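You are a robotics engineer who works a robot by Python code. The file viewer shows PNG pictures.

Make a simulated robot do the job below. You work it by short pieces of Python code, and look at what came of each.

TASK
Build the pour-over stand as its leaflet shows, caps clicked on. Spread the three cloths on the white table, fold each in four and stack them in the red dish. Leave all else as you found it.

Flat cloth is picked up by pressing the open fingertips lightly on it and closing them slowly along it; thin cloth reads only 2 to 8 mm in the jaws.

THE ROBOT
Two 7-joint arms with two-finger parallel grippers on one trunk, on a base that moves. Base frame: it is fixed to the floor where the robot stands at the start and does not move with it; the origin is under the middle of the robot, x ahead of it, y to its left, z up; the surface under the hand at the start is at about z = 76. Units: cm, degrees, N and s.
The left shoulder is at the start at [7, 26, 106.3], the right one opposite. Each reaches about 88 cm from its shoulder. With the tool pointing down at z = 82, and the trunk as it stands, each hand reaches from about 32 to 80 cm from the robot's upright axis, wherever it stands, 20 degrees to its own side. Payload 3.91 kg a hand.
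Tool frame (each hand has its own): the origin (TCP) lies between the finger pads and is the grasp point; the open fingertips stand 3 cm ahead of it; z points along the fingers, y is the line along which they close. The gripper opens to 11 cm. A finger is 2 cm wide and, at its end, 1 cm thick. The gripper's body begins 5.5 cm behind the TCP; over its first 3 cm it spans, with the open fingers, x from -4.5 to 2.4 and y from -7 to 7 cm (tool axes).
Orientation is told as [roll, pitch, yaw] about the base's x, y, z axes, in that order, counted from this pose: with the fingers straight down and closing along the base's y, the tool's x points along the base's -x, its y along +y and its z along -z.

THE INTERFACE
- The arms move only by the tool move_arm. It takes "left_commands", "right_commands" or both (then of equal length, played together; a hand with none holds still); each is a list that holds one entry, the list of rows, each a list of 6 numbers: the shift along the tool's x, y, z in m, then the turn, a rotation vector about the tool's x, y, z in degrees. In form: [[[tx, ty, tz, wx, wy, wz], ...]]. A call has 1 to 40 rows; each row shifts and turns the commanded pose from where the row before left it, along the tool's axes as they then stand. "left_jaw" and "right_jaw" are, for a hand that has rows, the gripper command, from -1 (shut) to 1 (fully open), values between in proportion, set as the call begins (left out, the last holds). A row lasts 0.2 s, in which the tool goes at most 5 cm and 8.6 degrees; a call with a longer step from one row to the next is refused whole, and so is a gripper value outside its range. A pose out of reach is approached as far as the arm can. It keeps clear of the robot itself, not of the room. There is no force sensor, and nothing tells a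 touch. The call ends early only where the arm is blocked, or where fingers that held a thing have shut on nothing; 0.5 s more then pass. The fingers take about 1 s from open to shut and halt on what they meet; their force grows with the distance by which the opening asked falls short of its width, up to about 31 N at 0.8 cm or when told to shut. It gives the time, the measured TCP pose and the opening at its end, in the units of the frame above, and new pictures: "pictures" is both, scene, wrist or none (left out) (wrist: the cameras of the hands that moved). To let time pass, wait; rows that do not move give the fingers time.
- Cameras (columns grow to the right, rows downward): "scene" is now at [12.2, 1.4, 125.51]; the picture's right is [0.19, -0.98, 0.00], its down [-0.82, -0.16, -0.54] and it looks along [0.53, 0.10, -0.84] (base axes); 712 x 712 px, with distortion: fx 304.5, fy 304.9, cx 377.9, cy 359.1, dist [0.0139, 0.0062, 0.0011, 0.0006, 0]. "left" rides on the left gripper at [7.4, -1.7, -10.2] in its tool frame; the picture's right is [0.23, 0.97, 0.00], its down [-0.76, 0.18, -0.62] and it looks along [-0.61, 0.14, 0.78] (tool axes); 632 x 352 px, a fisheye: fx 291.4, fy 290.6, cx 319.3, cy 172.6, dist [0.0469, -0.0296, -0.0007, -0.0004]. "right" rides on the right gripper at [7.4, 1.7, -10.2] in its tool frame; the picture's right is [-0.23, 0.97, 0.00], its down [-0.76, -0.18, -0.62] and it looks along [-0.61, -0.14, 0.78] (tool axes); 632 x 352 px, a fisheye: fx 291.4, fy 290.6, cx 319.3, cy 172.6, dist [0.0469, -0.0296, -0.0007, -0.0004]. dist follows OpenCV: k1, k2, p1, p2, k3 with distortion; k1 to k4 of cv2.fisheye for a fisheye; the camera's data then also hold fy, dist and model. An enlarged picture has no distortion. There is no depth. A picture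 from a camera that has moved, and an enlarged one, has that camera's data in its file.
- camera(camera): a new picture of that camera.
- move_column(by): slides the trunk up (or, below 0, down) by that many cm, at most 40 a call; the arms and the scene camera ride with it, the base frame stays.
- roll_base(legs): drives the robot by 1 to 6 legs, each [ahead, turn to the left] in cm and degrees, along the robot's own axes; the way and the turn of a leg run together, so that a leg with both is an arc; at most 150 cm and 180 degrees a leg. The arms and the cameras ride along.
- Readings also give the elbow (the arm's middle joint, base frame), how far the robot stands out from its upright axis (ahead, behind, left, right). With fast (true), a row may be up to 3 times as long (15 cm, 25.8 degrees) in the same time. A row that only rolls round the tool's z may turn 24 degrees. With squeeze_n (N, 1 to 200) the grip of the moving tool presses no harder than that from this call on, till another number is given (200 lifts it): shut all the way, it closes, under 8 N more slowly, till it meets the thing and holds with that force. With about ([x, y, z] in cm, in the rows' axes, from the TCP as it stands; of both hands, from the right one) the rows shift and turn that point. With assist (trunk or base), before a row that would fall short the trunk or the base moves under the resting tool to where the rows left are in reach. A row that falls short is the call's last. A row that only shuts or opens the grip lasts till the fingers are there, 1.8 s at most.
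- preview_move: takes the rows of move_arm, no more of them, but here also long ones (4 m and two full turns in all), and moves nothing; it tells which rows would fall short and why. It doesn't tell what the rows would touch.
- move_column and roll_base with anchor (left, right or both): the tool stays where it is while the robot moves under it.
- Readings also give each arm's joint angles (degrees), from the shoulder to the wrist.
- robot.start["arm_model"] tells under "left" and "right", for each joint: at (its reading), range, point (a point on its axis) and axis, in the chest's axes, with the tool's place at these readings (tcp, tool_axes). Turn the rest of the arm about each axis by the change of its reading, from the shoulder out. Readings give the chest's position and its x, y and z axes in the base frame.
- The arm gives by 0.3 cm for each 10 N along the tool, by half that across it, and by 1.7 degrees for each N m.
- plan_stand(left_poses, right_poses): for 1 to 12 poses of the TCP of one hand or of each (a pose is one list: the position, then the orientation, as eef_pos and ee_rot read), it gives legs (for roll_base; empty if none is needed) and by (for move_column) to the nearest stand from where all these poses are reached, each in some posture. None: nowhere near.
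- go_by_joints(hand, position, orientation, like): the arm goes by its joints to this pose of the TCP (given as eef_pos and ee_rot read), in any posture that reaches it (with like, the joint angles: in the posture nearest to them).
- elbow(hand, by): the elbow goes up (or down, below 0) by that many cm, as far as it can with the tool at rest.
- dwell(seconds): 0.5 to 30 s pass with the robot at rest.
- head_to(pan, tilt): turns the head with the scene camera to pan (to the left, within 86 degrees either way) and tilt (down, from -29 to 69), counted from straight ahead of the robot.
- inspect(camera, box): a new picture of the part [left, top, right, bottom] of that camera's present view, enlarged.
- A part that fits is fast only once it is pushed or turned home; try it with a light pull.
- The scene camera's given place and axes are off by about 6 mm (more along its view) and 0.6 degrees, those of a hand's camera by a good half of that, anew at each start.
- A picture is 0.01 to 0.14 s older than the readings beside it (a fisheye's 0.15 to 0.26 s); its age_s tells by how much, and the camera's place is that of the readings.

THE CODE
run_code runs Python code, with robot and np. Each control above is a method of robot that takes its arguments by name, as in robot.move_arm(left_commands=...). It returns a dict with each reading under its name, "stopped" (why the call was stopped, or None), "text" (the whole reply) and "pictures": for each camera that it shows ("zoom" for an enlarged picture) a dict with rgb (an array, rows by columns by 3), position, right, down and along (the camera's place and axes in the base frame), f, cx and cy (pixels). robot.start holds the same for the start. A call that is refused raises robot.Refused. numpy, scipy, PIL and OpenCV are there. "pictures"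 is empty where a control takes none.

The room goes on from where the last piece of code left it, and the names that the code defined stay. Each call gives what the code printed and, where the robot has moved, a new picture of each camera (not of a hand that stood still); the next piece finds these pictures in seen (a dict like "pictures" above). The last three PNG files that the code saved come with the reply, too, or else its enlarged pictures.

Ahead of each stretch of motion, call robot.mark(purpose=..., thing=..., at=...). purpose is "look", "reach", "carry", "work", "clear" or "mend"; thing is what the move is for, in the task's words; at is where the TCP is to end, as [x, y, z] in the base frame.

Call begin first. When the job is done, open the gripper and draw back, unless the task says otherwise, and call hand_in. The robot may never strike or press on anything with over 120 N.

Request:
begin()

```text
The code runs in /workdir/runs/start0.
time: 0.0
left_eef_pos: [56.93, 27.71, 98.81]
left_ee_rot: [0.0, 0.0, 0.1]
left_finger_gap: 11.01
left_joint angles: [129.6, 25.3, -126.8, 87.2, -74.6, 35.9, 145.2]
left_elbow: [35.4, 40.0, 127.3]
right_eef_pos: [58.79, -27.23, 93.02]
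right_ee_rot: [0.0, 0.0, 0.0]
right_finger_gap: 11.01
right_joint angles: [121.9, 25.1, -125.4, 85.1, -72.0, 30.2, 145.9]
right_elbow: [38.0, -39.8, 123.4]
trunk travel left (down, up): [-57.3, 36.7]
robot x, y, heading: [-0.1, 0.21, 0.1]
stands out: [64.0, 28.0, 48.0, 48.0]
chest position: [0.02, -0.0, 106.26]
chest axes: [[1.0, 0.0, -0.0002], [0.0, 1.0, 0.0], [0.0002, 0.0, 1.0]]
head pan, tilt: [11.1, 57.1]
at 0 s; pictures: scene, right, left
```

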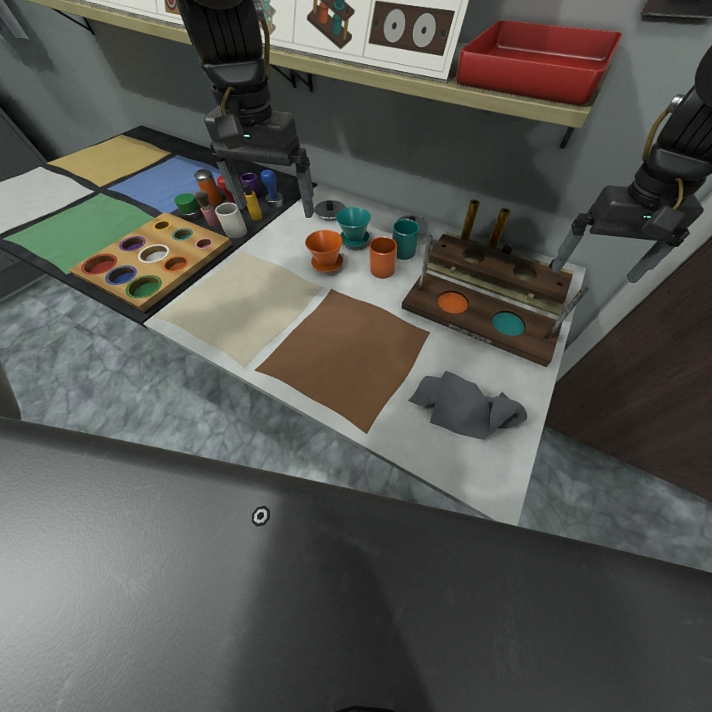

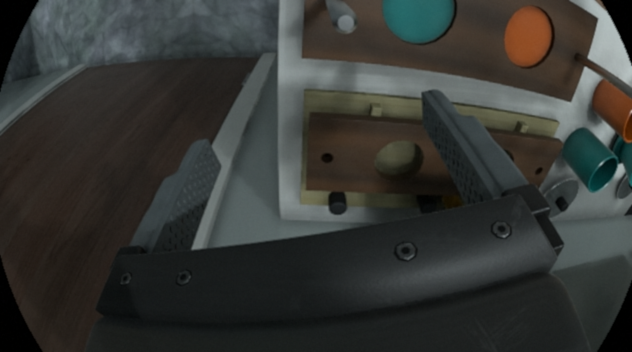

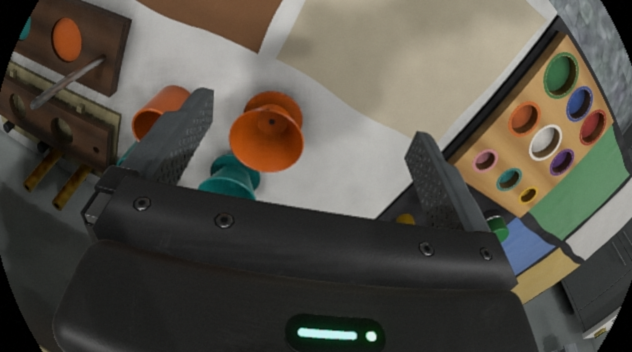

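```python
import json, os
print(os.getcwd())
s=robot.start
for k,v in s.items():
    if k not in('pictures',): print(k, v if k!='text' else '')
for k,p in s['pictures'].items():
    print(k,{a:(b if a!='rgb' else b.shape) for a,b in p.items()})
r=robot.inspect(camera='scene',box=[290,170,600,380])
r=robot.inspect(camera='scene',box=[160,0,480,100])
r=robot.inspect(camera='scene',box=[130,230,560,540])
```

```text
/workdir/runs/start0
stopped None
text 
time 0.0
left_eef_pos [56.93, 27.71, 98.81]
left_ee_rot [0.0, 0.0, 0.1]
left_finger_gap 11.01
left_joint angles [129.6, 25.3, -126.8, 87.2, -74.6, 35.9, 145.2]
left_elbow [35.4, 40.0, 127.3]
right_eef_pos [58.79, -27.23, 93.02]
right_ee_rot [0.0, 0.0, 0.0]
right_finger_gap 11.01
right_joint angles [121.9, 25.1, -125.4, 85.1, -72.0, 30.2, 145.9]
right_elbow [38.0, -39.8, 123.4]
trunk travel left (down, up) [-57.3, 36.7]
robot x, y, heading [-0.1, 0.21, 0.1]
stands out [64.0, 28.0, 48.0, 48.0]
chest position [0.02, -0.0, 106.26]
chest axes [[1.0, 0.0, -0.0002], [0.0, 1.0, 0.0], [0.0002, 0.0, 1.0]]
head pan, tilt [11.1, 57.1]
arm_model {'left': {'at': [129.55, 25.34, -126.8, 87.22, -74.58, 35.94, 145.22], 'range': [[-66.0, 170.0], [-23.0, 147.0], [-147.0, 147.0], [2.0, 144.0], [-84.0, 84.0], [-115.0, 115.0], [-172.0, 172.0]], 'point': [[6.98, 18.78, 0.01], [6.98, 26.01, 0.01], [14.89, 30.87, 6.54], [35.34, 39.97, 21.04], [53.16, 25.11, 17.86], [56.89, 27.71, 11.58], [56.89, 27.71, 6.08]], 'axis': [[0.0, -1.0, 0.0], [-0.637, 0.0, 0.7709], [-0.6967, -0.428, -0.5757], [0.3123, 0.5414, -0.7806], [-0.6646, -0.4626, -0.5868], [-0.5713, 0.8207, 0.0], [0.0001, 0.0001, 1.0]], 'slides': [False, False, False, False, False, False, False], 'tcp': [56.89, 27.71, -7.42], 'tool_axes': [[-1.0, -0.0011, 0.0001], [-0.0011, 1.0, -0.0001], [-0.0001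, -0.0001, -1.0]]}, 'right': {'at': [121.86, 25.09, -125.37, 85.14, -72.0, 30.16, 145.89], 'range': [[-66.0, 170.0], [-23.0, 147.0], [-147.0, 147.0], [2.0, 144.0], [-84.0, 84.0], [-115.0, 115.0], [-172.0, 172.0]], 'point': [[6.98, -18.78, 0.01], [6.98, -26.02, 0.01], [15.71, -30.83, 5.44], [37.94, -39.77, 17.15], [55.53, -25.04, 12.5], [58.75, -27.23, 5.79], [58.75, -27.23, 0.29]], 'axis': [[0.0, -1.0, 0.0], [0.528, 0.0, -0.8492], [0.7691, -0.4241, 0.4782], [-0.2221, 0.5243, 0.8221], [0.7156, -0.4851, 0.5026], [0.5613, 0.8276, -0.0003], [0.0001, -0.0004, -1.0]], 'slides': [False, False, False, False, False, False, False], 'tcp': [58.75, -27.23, -13.21], 'tool_axes': [[-1.0, 0.0006, -0.0001], [0.0006, 1.0, -0.0004], [0.0001, -0.0004, -1.0]]}}
scene {'position': array([ 12.2 ,   1.4 , 125.51]), 'right': array([ 0.1917, -0.9815,  0.    ]), 'down': array([-0.8244, -0.161 , -0.5426]), 'along': array([ 0.5325,  0.104 , -0.84  ]), 'f': 304.5, 'cx': 377.9, 'cy': 359.1, 'fy': 304.9, 'dist': array([0.0139, 0.0062, 0.0011, 0.0006, 0.    ]), 'model': 'radial', 'age_s': 0.044, 'rgb': (712, 712, 3)}
right {'position': array([ 51.4 , -25.46, 103.17]), 'right': array([ 0.2283,  0.9736, -0.0016]), 'down': array([ 0.7616, -0.1776,  0.6232]), 'along': array([ 0.6064, -0.1434, -0.7821]), 'f': 291.4, 'cx': 319.3, 'cy': 172.6, 'fy': 290.6, 'dist': array([ 0.0469, -0.0296, -0.0007, -0.0004]), 'model': 'fisheye', 'age_s': 0.24, 'rgb': (352, 632, 3)}
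left {'position': array([ 49.56,  25.99, 108.86]), 'right': array([-0.2277,  0.9737, -0.001 ]), 'down': array([0.7618, 0.1788, 0.6227]), 'along': array([ 0.6065,  0.1412, -0.7825]), 'f': 291.4, 'cx': 319.3, 'cy': 172.6, 'fy': 290.6, 'dist': array([ 0.0469, -0.0296, -0.0007, -0.0004]), 'model': 'fisheye', 'age_s': 0.256, 'rgb': (352, 632, 3)}
at 0 s; pictures: 002_zoom.png, 003_zoom.png, 004_zoom.png
```

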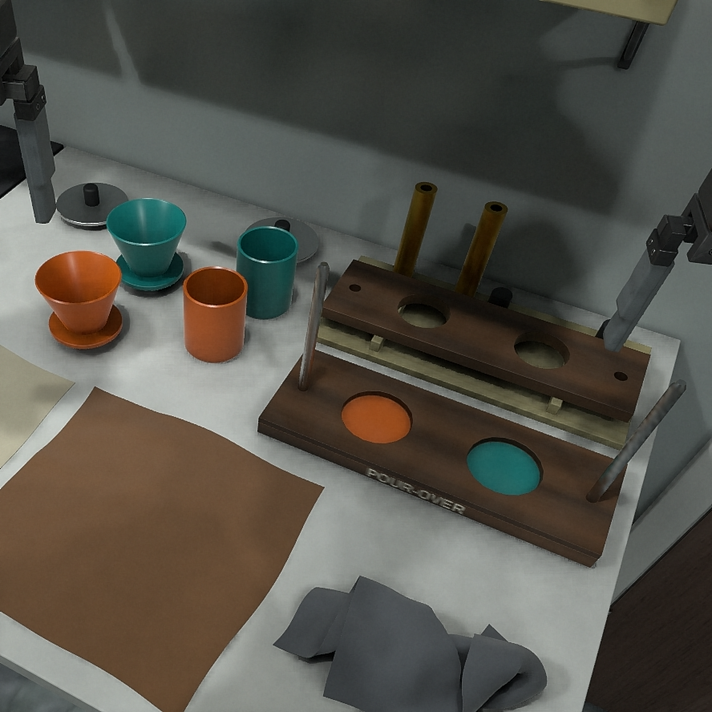

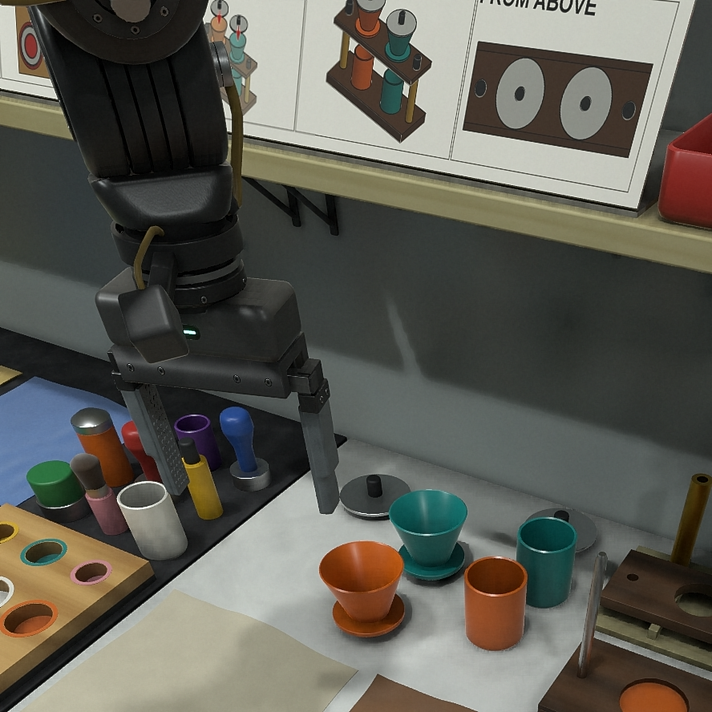

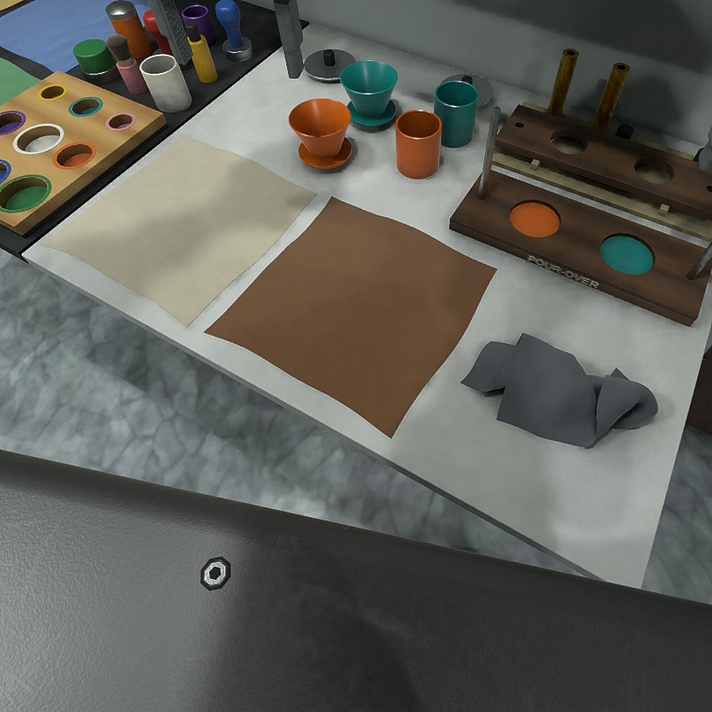

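```python
import cv2
from PIL import Image
P0=dict(robot.start['pictures'])
robot.mark(purpose='look',thing='leaflet',at=[56.9,27.7,98.8])
r=robot.head_to(pan=12,tilt=15)
print(r['text'])
P1=r['pictures']['scene']
```

```text
time: 1.5
left_eef_pos: [56.93, 27.71, 98.81]
left_ee_rot: [0.0, 0.0, 0.1]
left_finger_gap: 11.01
left_joint angles: [129.6, 25.3, -126.8, 87.2, -74.6, 35.9, 145.2]
left_elbow: [35.4, 40.0, 127.3]
right_eef_pos: [58.79, -27.23, 93.02]
right_ee_rot: [0.0, 0.0, 0.0]
right_finger_gap: 11.01
right_joint angles: [121.9, 25.1, -125.4, 85.1, -72.0, 30.2, 145.9]
right_elbow: [38.0, -39.8, 123.4]
trunk travel left (down, up): [-57.3, 36.7]
robot x, y, heading: [-0.1, 0.21, 0.1]
stands out: [64.0, 28.0, 48.0, 48.0]
chest position: [0.02, -0.0, 106.26]
chest axes: [[1.0, 0.0, -0.0002], [0.0, 1.0, 0.0], [0.0002, 0.0, 1.0]]
head pan, tilt: [11.9, 15.1]
at 1 s; pictures: scene
```

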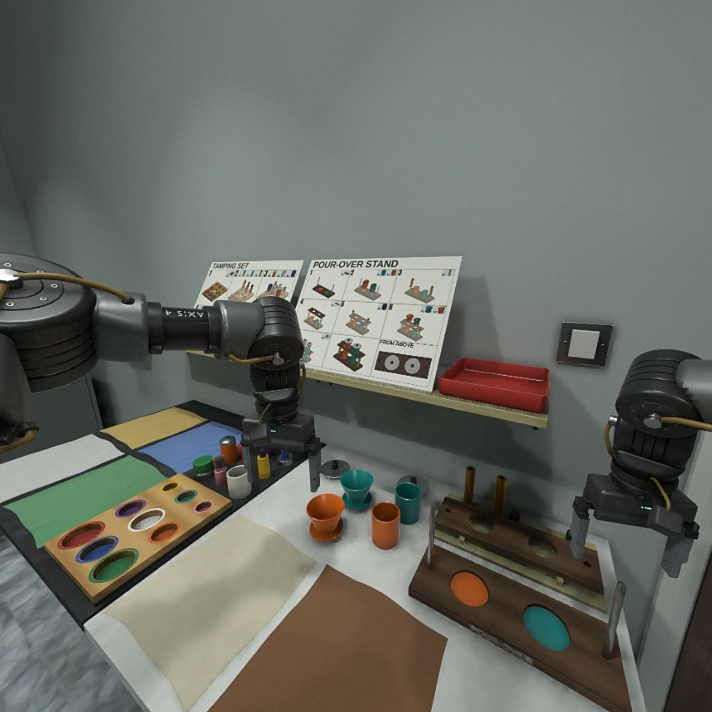

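```python
r=robot.inspect(camera='scene',box=[290,240,470,400])
r=robot.inspect(camera='scene',box=[298,252,388,342])
r=robot.inspect(camera='scene',box=[375,255,465,345])
```

```text
at 1 s; pictures: 007_zoom.png, 008_zoom.png, 009_zoom.png
```

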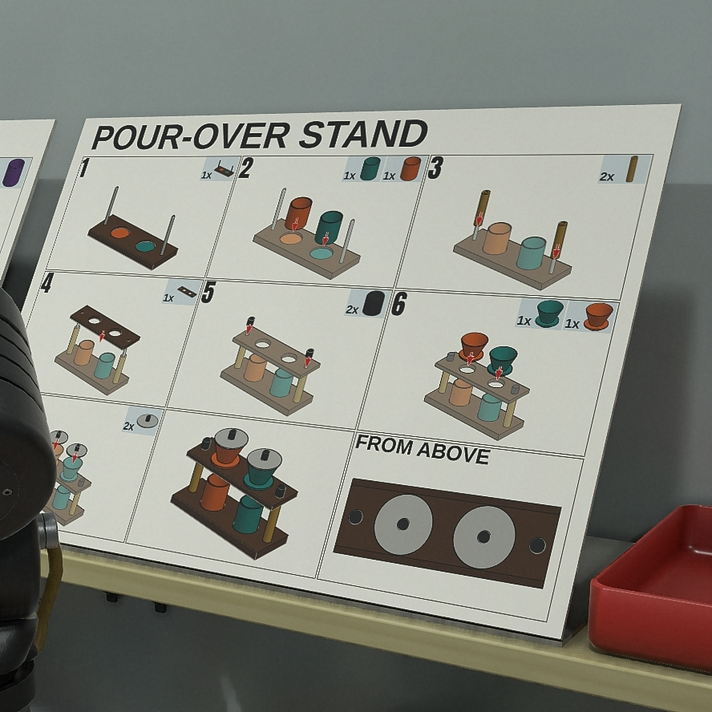

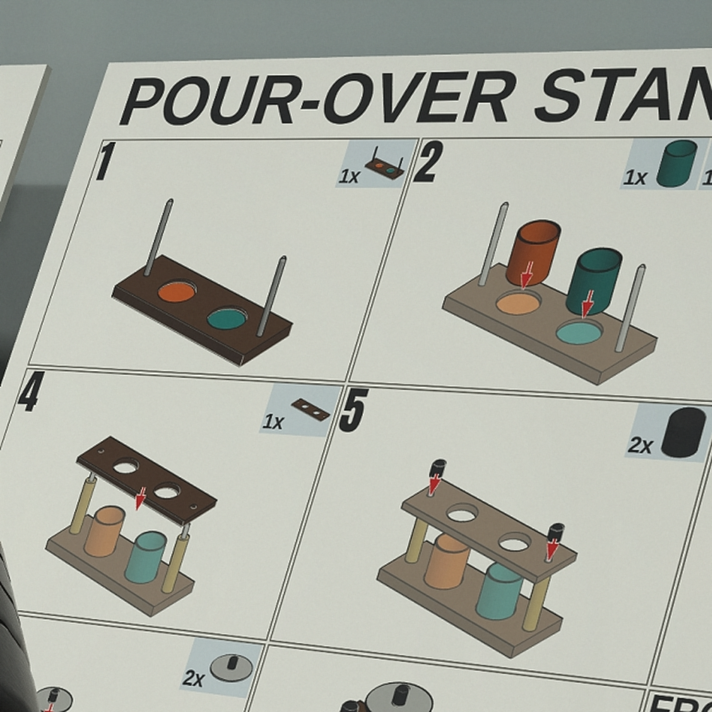

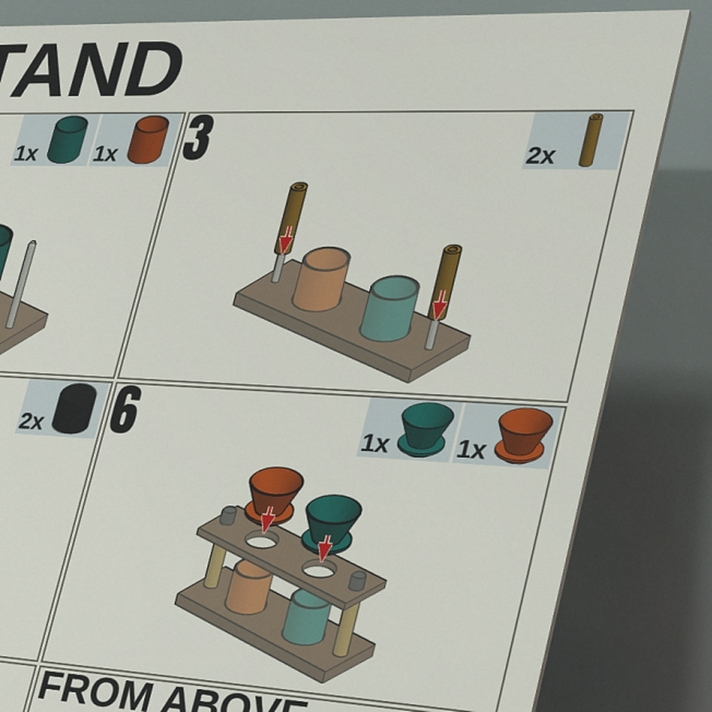

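```python
from scipy.spatial.transform import Rotation as Rot
from scipy.optimize import least_squares
np.set_printoptions(precision=2,suppress=True,linewidth=150)
def camR(p):
    R=np.array([p['right'],p['down'],p['along']],float)
    u,_,vt=np.linalg.svd(R); return u@vt
def Kof(p): return np.array([[p['f'],0,p['cx']],[0,p.get('fy',p['f']),p['cy']],[0,0,1.]])
def ray(p,uv):
    uv=np.array(uv,float).reshape(-1,1,2); K=Kof(p); m=p.get('model')
    if m=='fisheye': n=cv2.fisheye.undistortPoints(uv,K,np.array(p['dist'],float).reshape(4,1))
    elif m=='radial': n=cv2.undistortPointsIter(uv,K,np.array(p['dist'],float),None,None,(3,50,1e-9))
    else: n=cv2.undistortPoints(uv,K,None)
    n=n.reshape(-1,2); d=np.c_[n,np.ones(len(n))]@camR(p)
    d/=np.linalg.norm(d,axis=1)[:,None]
    return d[0] if len(d)==1 else d
def proj(p,X):
    X=np.array(X,float).reshape(-1,3); c=(X-np.array(p['position']))@camR(p).T; K=Kof(p); m=p.get('model')
    if m=='fisheye':
        r=np.hypot(c[:,0],c[:,1]); th=np.arctan2(r,c[:,2]); k=p['dist']
        td=th*(1+k[0]*th**2+k[1]*th**4+k[2]*th**6+k[3]*th**8)
        s=td/np.maximum(r,1e-9); uv=np.c_[c[:,0]*s*K[0,0]+K[0,2],c[:,1]*s*K[1,1]+K[1,2]]
    elif m=='radial':
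        uv=cv2.projectPoints(c,np.zeros(3),np.zeros(3),K,np.array(p['dist'],float))[0].reshape(-1,2)
    else: uv=np.c_[c[:,0]/c[:,2]*K[0,0]+K[0,2],c[:,1]/c[:,2]*K[1,1]+K[1,2]]
    return uv[0] if len(uv)==1 else uv
def onz(p,uv,z):
    d=ray(p,uv); o=np.array(p['position'],float)
    if d.ndim==1: return o+d*(z-o[2])/d[2]
    return o+d*((z-o[2])/d[:,2])[:,None]
def tri(obs):
    A=np.zeros((3,3));b=np.zeros(3);L=[]
    for p,uv in obs:
        d=ray(p,uv);o=np.array(p['position'],float);M=np.eye(3)-np.outer(d,d);A+=M;b+=M@o;L.append((M,o))
    X=np.linalg.solve(A,b); return X,np.array([np.linalg.norm(M@(X-o)) for M,o in L])
def zoom(cam,box):
    return robot.inspect(camera=cam,box=[int(round(b)) for b in box])['pictures']['zoom']
Z1=zoom('scene',[400,440,640,700])
print({a:(b if a!='rgb' else b.shape) for a,b in Z1.items()})
Z2=zoom('scene',[295,440,435,560])
Z3=zoom('scene',[420,320,570,450])
```

```text
{'position': array([ 14.72,   2.05, 132.13]), 'right': array([ 0.21, -0.98,  0.  ]), 'down': array([-0.25, -0.05, -0.97]), 'along': array([ 0.94,  0.2 , -0.26]), 'f': 861.5, 'cx': -38.8, 'cy': -224.4, 'age_s': 0.036, 'rgb': (712, 712, 3)}
at 1 s; pictures: 010_zoom.png, 011_zoom.png, 012_zoom.png
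```

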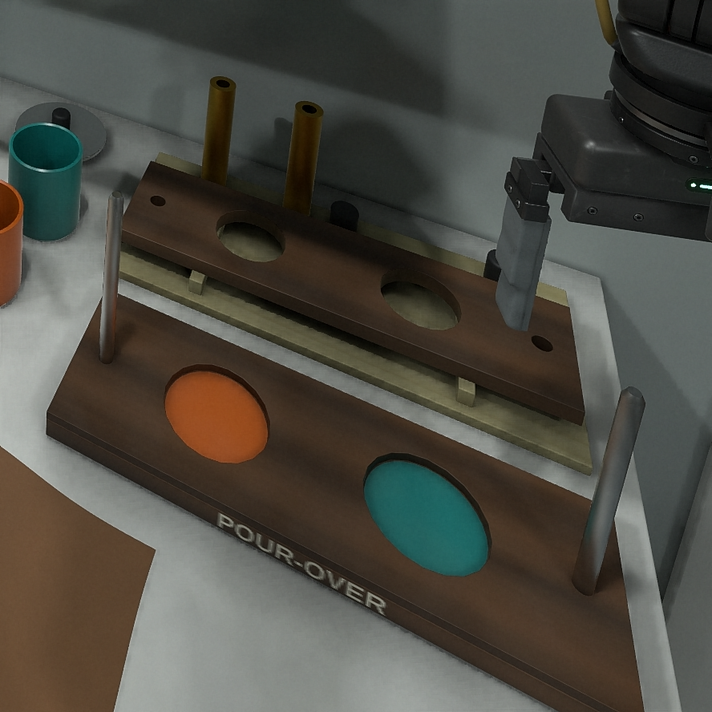

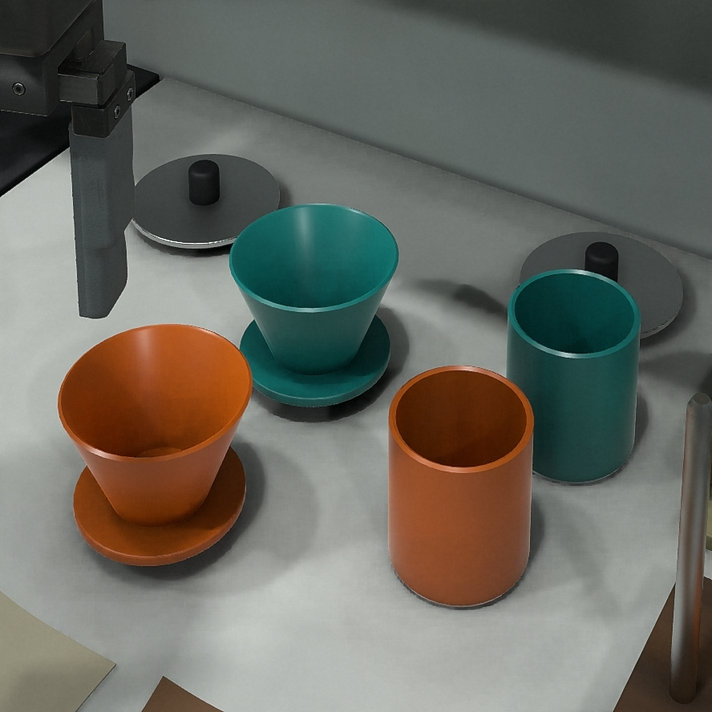

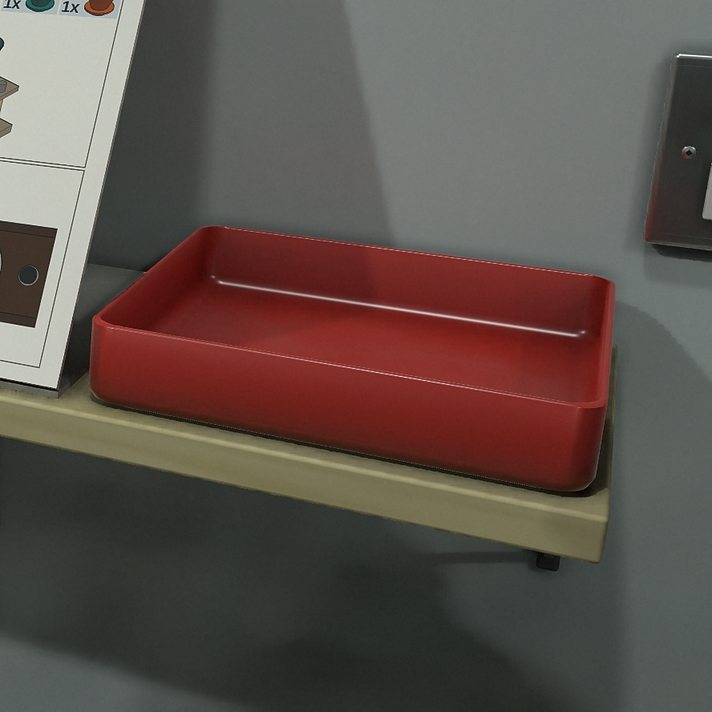

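```python
ZR1=zoom('right',[280,0,500,220])
ZR2=zoom('right',[420,0,632,220])
ZL1=zoom('left',[110,20,330,240])
for z in (ZR1,ZR2,ZL1): print({a:(b if a!='rgb' else b.shape) for a,b in z.items()})
```

```text
{'position': array([ 51.4 , -25.46, 103.17]), 'right': array([ 0.23,  0.97, -0.  ]), 'down': array([ 0.76, -0.18,  0.62]), 'along': array([ 0.61, -0.14, -0.78]), 'f': 656.1, 'cx': 99.5, 'cy': 509.6, 'age_s': 0.232, 'rgb': (632, 632, 3)}
{'position': array([ 51.4 , -25.46, 103.17]), 'right': array([ 0.23,  0.97, -0.  ]), 'down': array([ 0.76, -0.18,  0.62]), 'along': array([ 0.61, -0.14, -0.78]), 'f': 261.2, 'cx': 71.8, 'cy': 559.9, 'age_s': 0.232, 'rgb': (632, 632, 3)}
{'position': array([ 49.56,  25.99, 108.86]), 'right': array([-0.23,  0.97, -0.  ]), 'down': array([0.76, 0.18, 0.62]), 'along': array([ 0.61,  0.14, -0.78]), 'f': 629.0, 'cx': 606.5, 'cy': 448.9, 'age_s': 0.248, 'rgb': (632, 632, 3)}
at 1 s; pictures: 013_zoom.png, 014_zoom.png, 015_zoom.png
```

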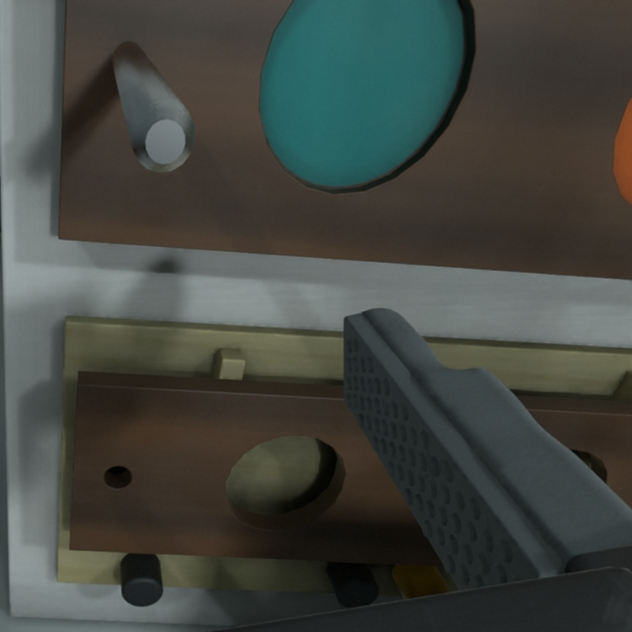

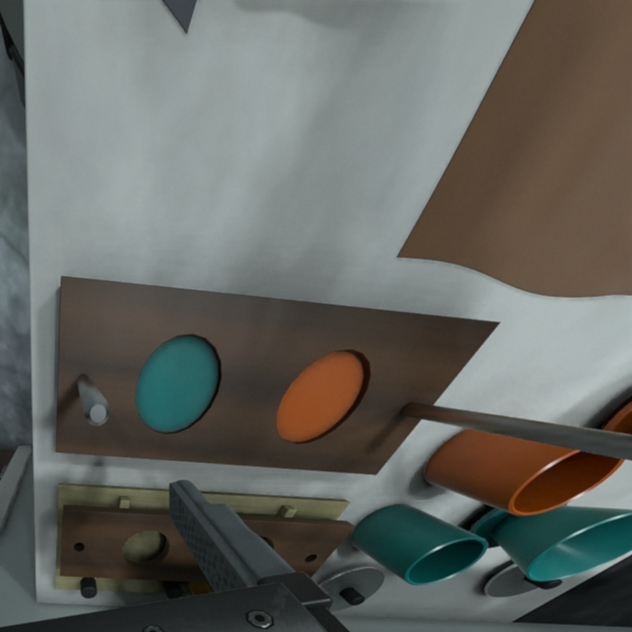

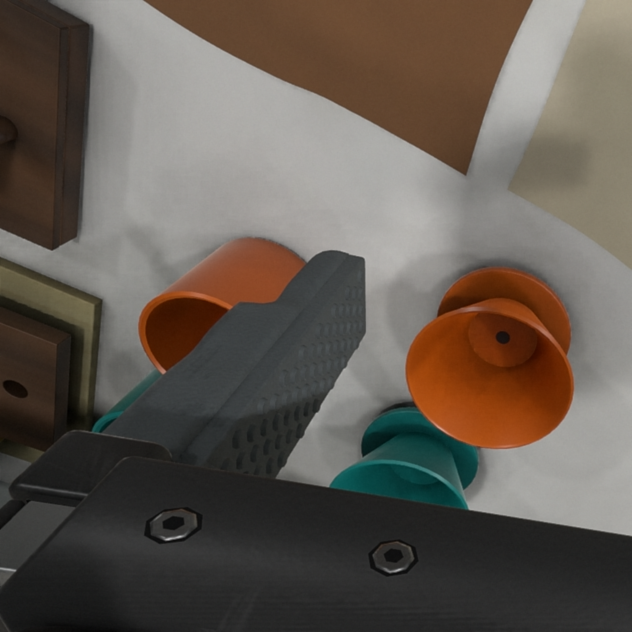

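```python
def T(name,*obs):
    X,e=tri(obs); print(name,X,e); return X
T('brown FL',(Z2,(163,676)),(ZL1,(467,175)))
T('beige FR',(Z2,(116,664)),(ZL1,(509,189)))
T('brown FR',(Z1,(156,549)),(ZR2,(397,256)))
T('rodR top',(Z1,(632,391)),(ZR1,(165,142)))
T('rodR bot',(Z1,(585,587)),(ZR1,(127,55)))
T('rodL bot',(Z1,(107,358)),(ZR2,(409,410)),(ZL1,(3,130)))
T('plate hR',(Z1,(542,343)),(ZR1,(118,477)))
T('plate hL',(Z1,(158,201)),(ZR2,(311,558)),(ZL1,(15,388)))
T('base NL',(Z1,(47,411)),(ZR2,(499,322)))
T('table FR',(Z1,(602,277)),(ZR1,(11,616)))
T('plate NR',(Z1,(584,411)),(ZR1,(78,373)))
T('plate FR',(Z1,(570,308)),(ZR1,(69,550)))
T('tray NR',(Z1,(592,468)),(ZR1,(67,317)))
T('cap mid',(Z1,(344,209)),(ZR1,(357,592)))
T('or dripper',(Z2,(155,392)),(ZL1,(490,378)))
T('teal cup',(Z2,(574,313)),(ZR2,(446,561)))
T('or cup',(Z2,(461,419)),(ZR2,(566,481)))
S0=P0['scene']
for n,uv in dict(tNL=(143,322),tNR=(518,524),tFR=(586,267),tFL=(320,183),beNL=(160,314),beNR=(246,366),beFR=(321,288),beFL=(240,251),brNL=(257,369),brNR=(367,431),brFR=(429,332),brFL=(332,290)).items():
    print(n,onz(S0,uv,75.5))
```

```text
brown FL [58.99 21.57 78.24] [0.03 0.03]
beige FR [59.17 23.56 78.18] [0.05 0.05]
brown FR [52.01 -1.79 75.95] [0.73 0.73]
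rodR top [ 54.04 -24.34  91.12] [0.73 0.73]
rodR bot [ 53.71 -24.4   78.09] [0.8 0.8]
rodL bot [61.84  1.57 78.31] [0.52 0.44 0.17]
plate hR [ 70.59 -28.66  76.87] [0.57 0.57]
plate hL [76.47 -2.   79.  ] [0.65 0.35 0.39]
base NL [57.28  5.28 77.95] [0.65 0.65]
table FR [ 85.92 -40.17  70.07] [0.4 0.4]
plate NR [ 63.93 -28.61  78.57] [0.86 0.86]
plate FR [ 75.91 -32.75  75.43] [0.47 0.47]
tray NR [ 62.39 -28.79  76.05] [0.8 0.8]
cap mid [ 81.45 -17.28  76.9 ] [0.35 0.35]
or dripper [65.38 24.24 85.18] [0.18 0.18]
teal cup [76.64  7.9  82.64] [0.41 0.41]
or cup [68.83 11.8  82.79] [0.39 0.39]
tNL [43.58 57.85 75.5 ]
tNR [ 20.11 -17.58  75.5 ]
tFR [ 79.34 -36.38  75.5 ]
tFL [104.17  37.66  75.5 ]
beNL [46.27 55.68 75.5 ]
beNR [37.51 32.19 75.5 ]
beFR [60.49 24.17 75.5 ]
beFL [69.1  47.99 75.5 ]
brNL [37.28 29.85 75.5 ]
brNR [29.33  6.63 75.5 ]
brFR [52.49 -1.52 75.5 ]
brFL [60.36 21.52 75.5 ]
at 1 s; pictures: none, as the robot has not moved
```

```python
ZS_rodR=zoom('scene',[570,560,690,680]); ZS_tubes=zoom('scene',[440,450,560,570]); ZS_pl=zoom('scene',[520,490,640,610]); ZS_leaf=zoom('scene',[290,315,380,405])
robot.mark(purpose='look',thing='stand parts on the white table',at=[56.9,27.7,98.8])
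r=robot.head_to(pan=0,tilt=42)
P2=r['pictures']['scene']
print(P2['position'],P2['along'])
Image.fromarray(ZS_leaf['rgb']).save('leaf.png');Image.fromarray(ZS_tubes['rgb']).save('tubes.png');Image.fromarray(ZS_pl['rgb']).save('pl.png')
```

```text
[ 13.83  -0.01 127.66] [ 0.74 -0.   -0.67]
at 3 s; pictures: scene, leaf.png, tubes.png, pl.png
```

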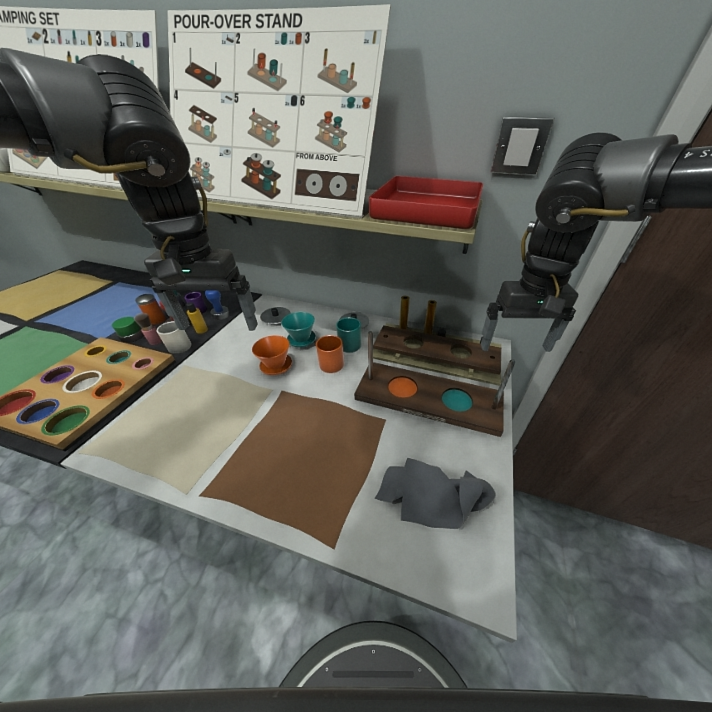

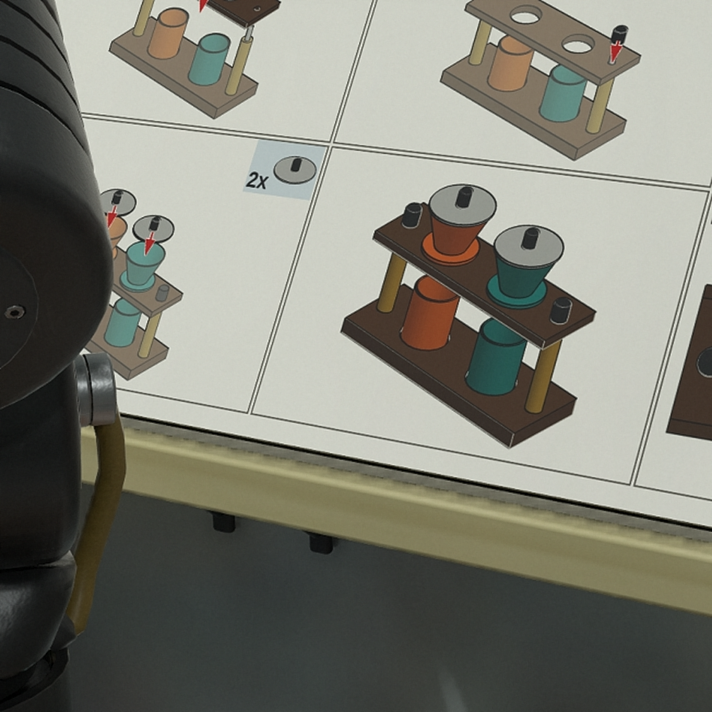

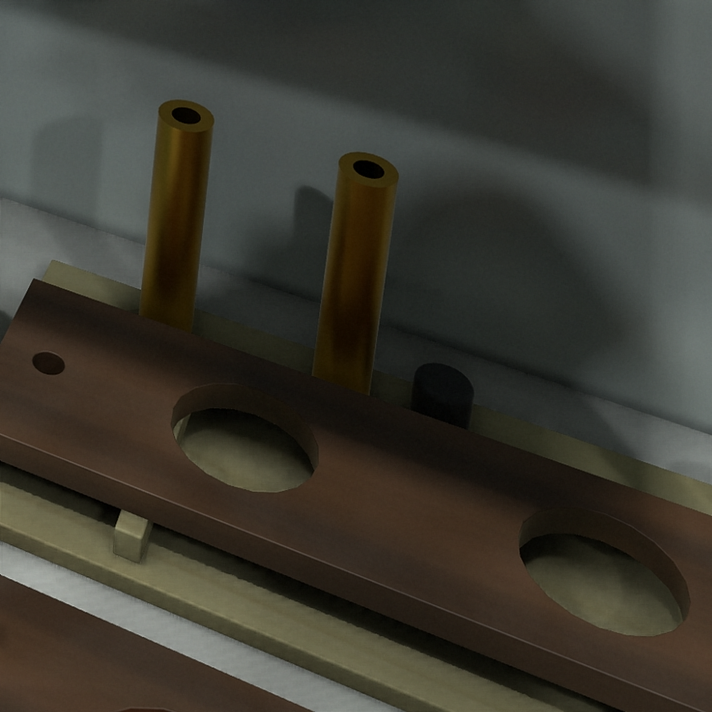

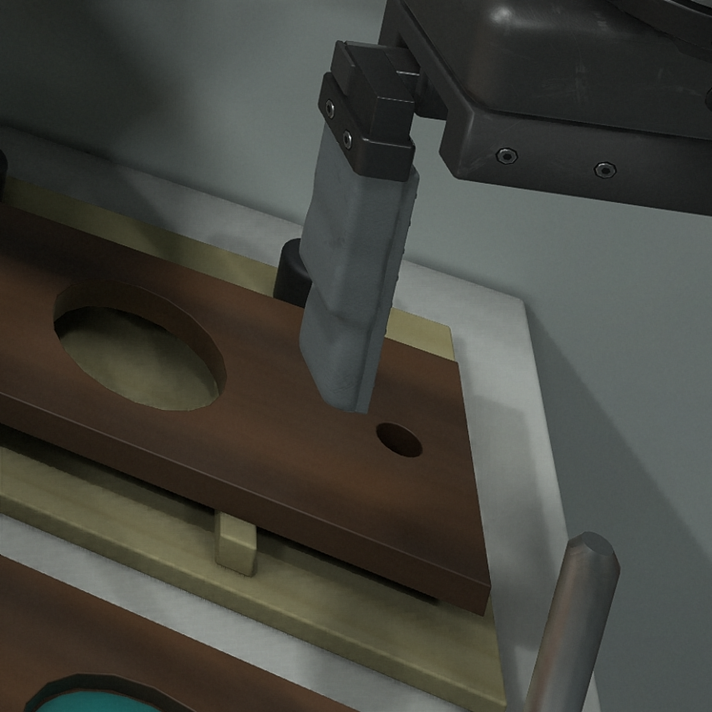

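```python
ZgR=zoom('scene',[470,250,590,370]); ZgL=zoom('scene',[140,225,270,355]); Zd=zoom('scene',[360,150,490,280])
```

```text
at 3 s; pictures: 022_zoom.png, 023_zoom.png, 024_zoom.png
```

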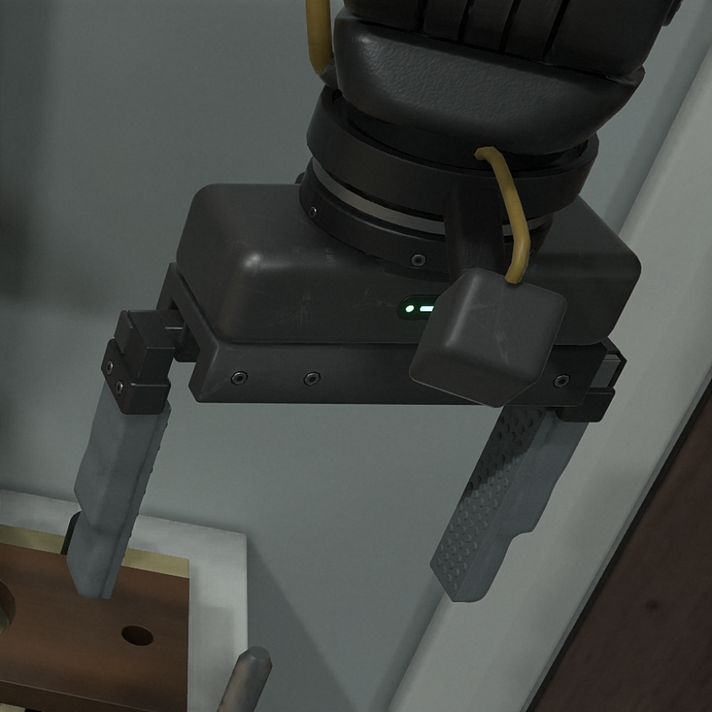

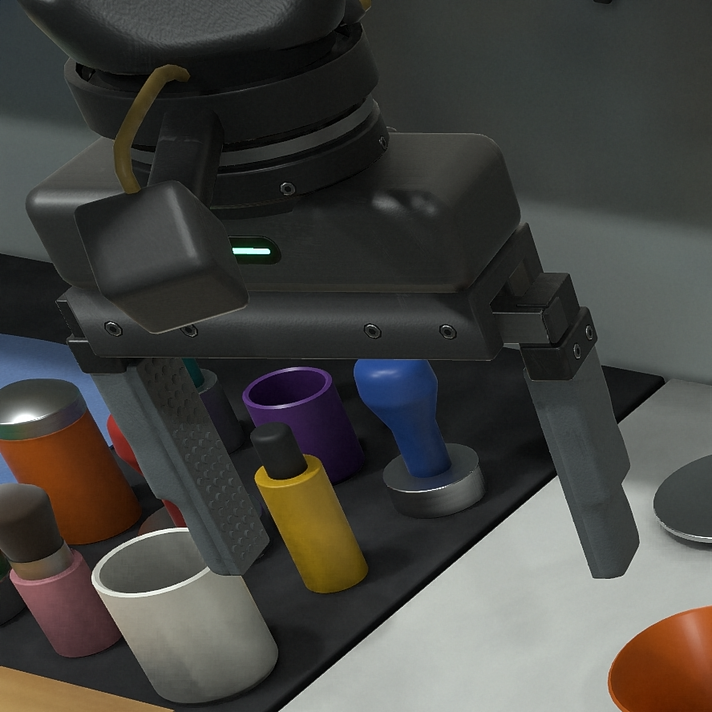

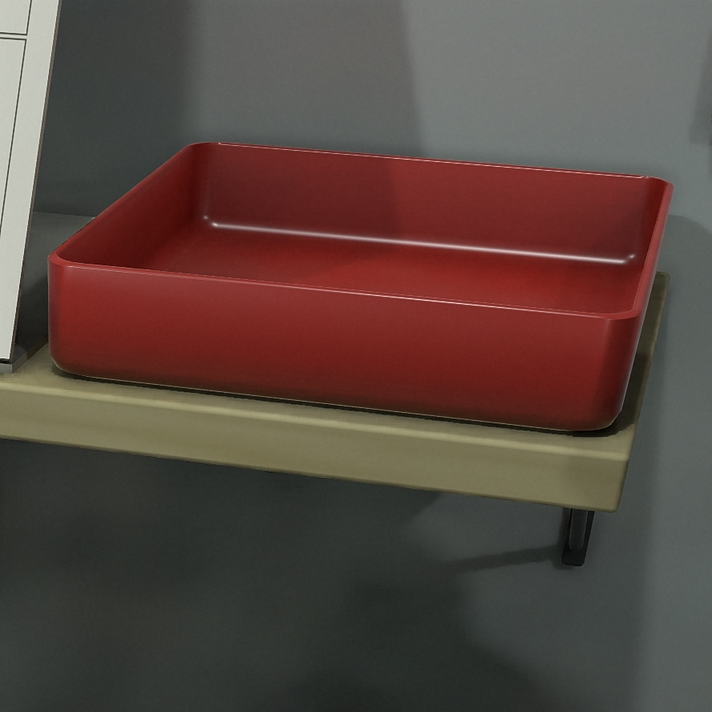

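```python
Zs2=zoom('scene',[345,280,525,460]); Zp2=zoom('scene',[240,280,370,410]); Zc2=zoom('scene',[365,425,505,565])
```

```text
at 3 s; pictures: 025_zoom.png, 026_zoom.png, 027_zoom.png
```

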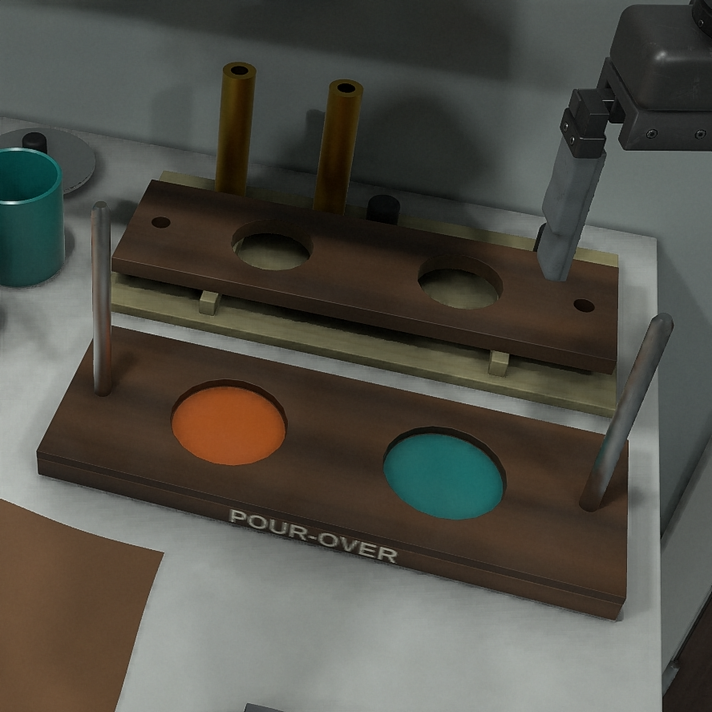

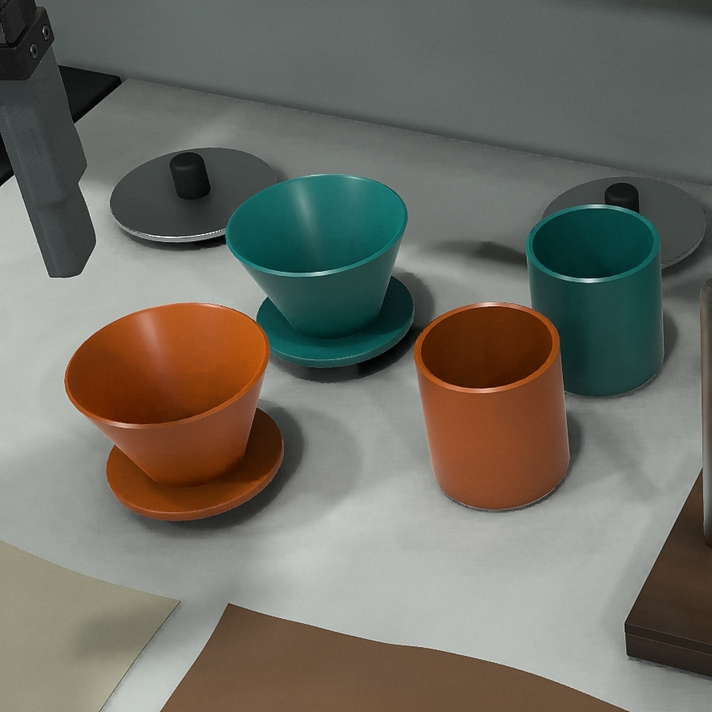

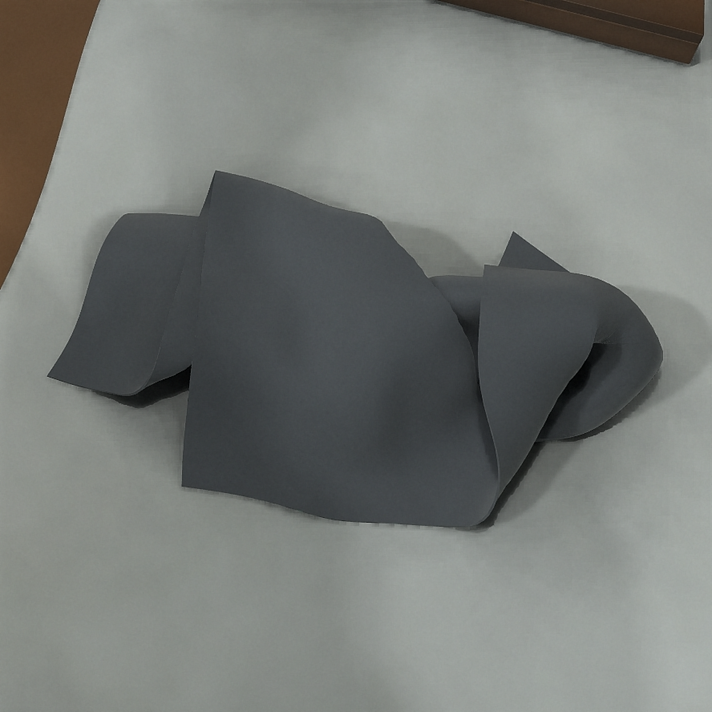

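```python
HR0=robot.camera(camera='right')['pictures']['right']; HL0=robot.camera(camera='left')['pictures']['left']
def up(p,name,box=None,s=2):
    im=p['rgb'] if isinstance(p,dict) else p
    if box is not None: im=im[box[1]:box[3],box[0]:box[2]]
    Image.fromarray(cv2.resize(np.ascontiguousarray(im),None,fx=s,fy=s,interpolation=cv2.INTER_CUBIC)).save(name)
up(HR0,'hr.png');up(HL0,'hl.png')
```

```text
at 3 s; pictures: hr.png, hl.png
```

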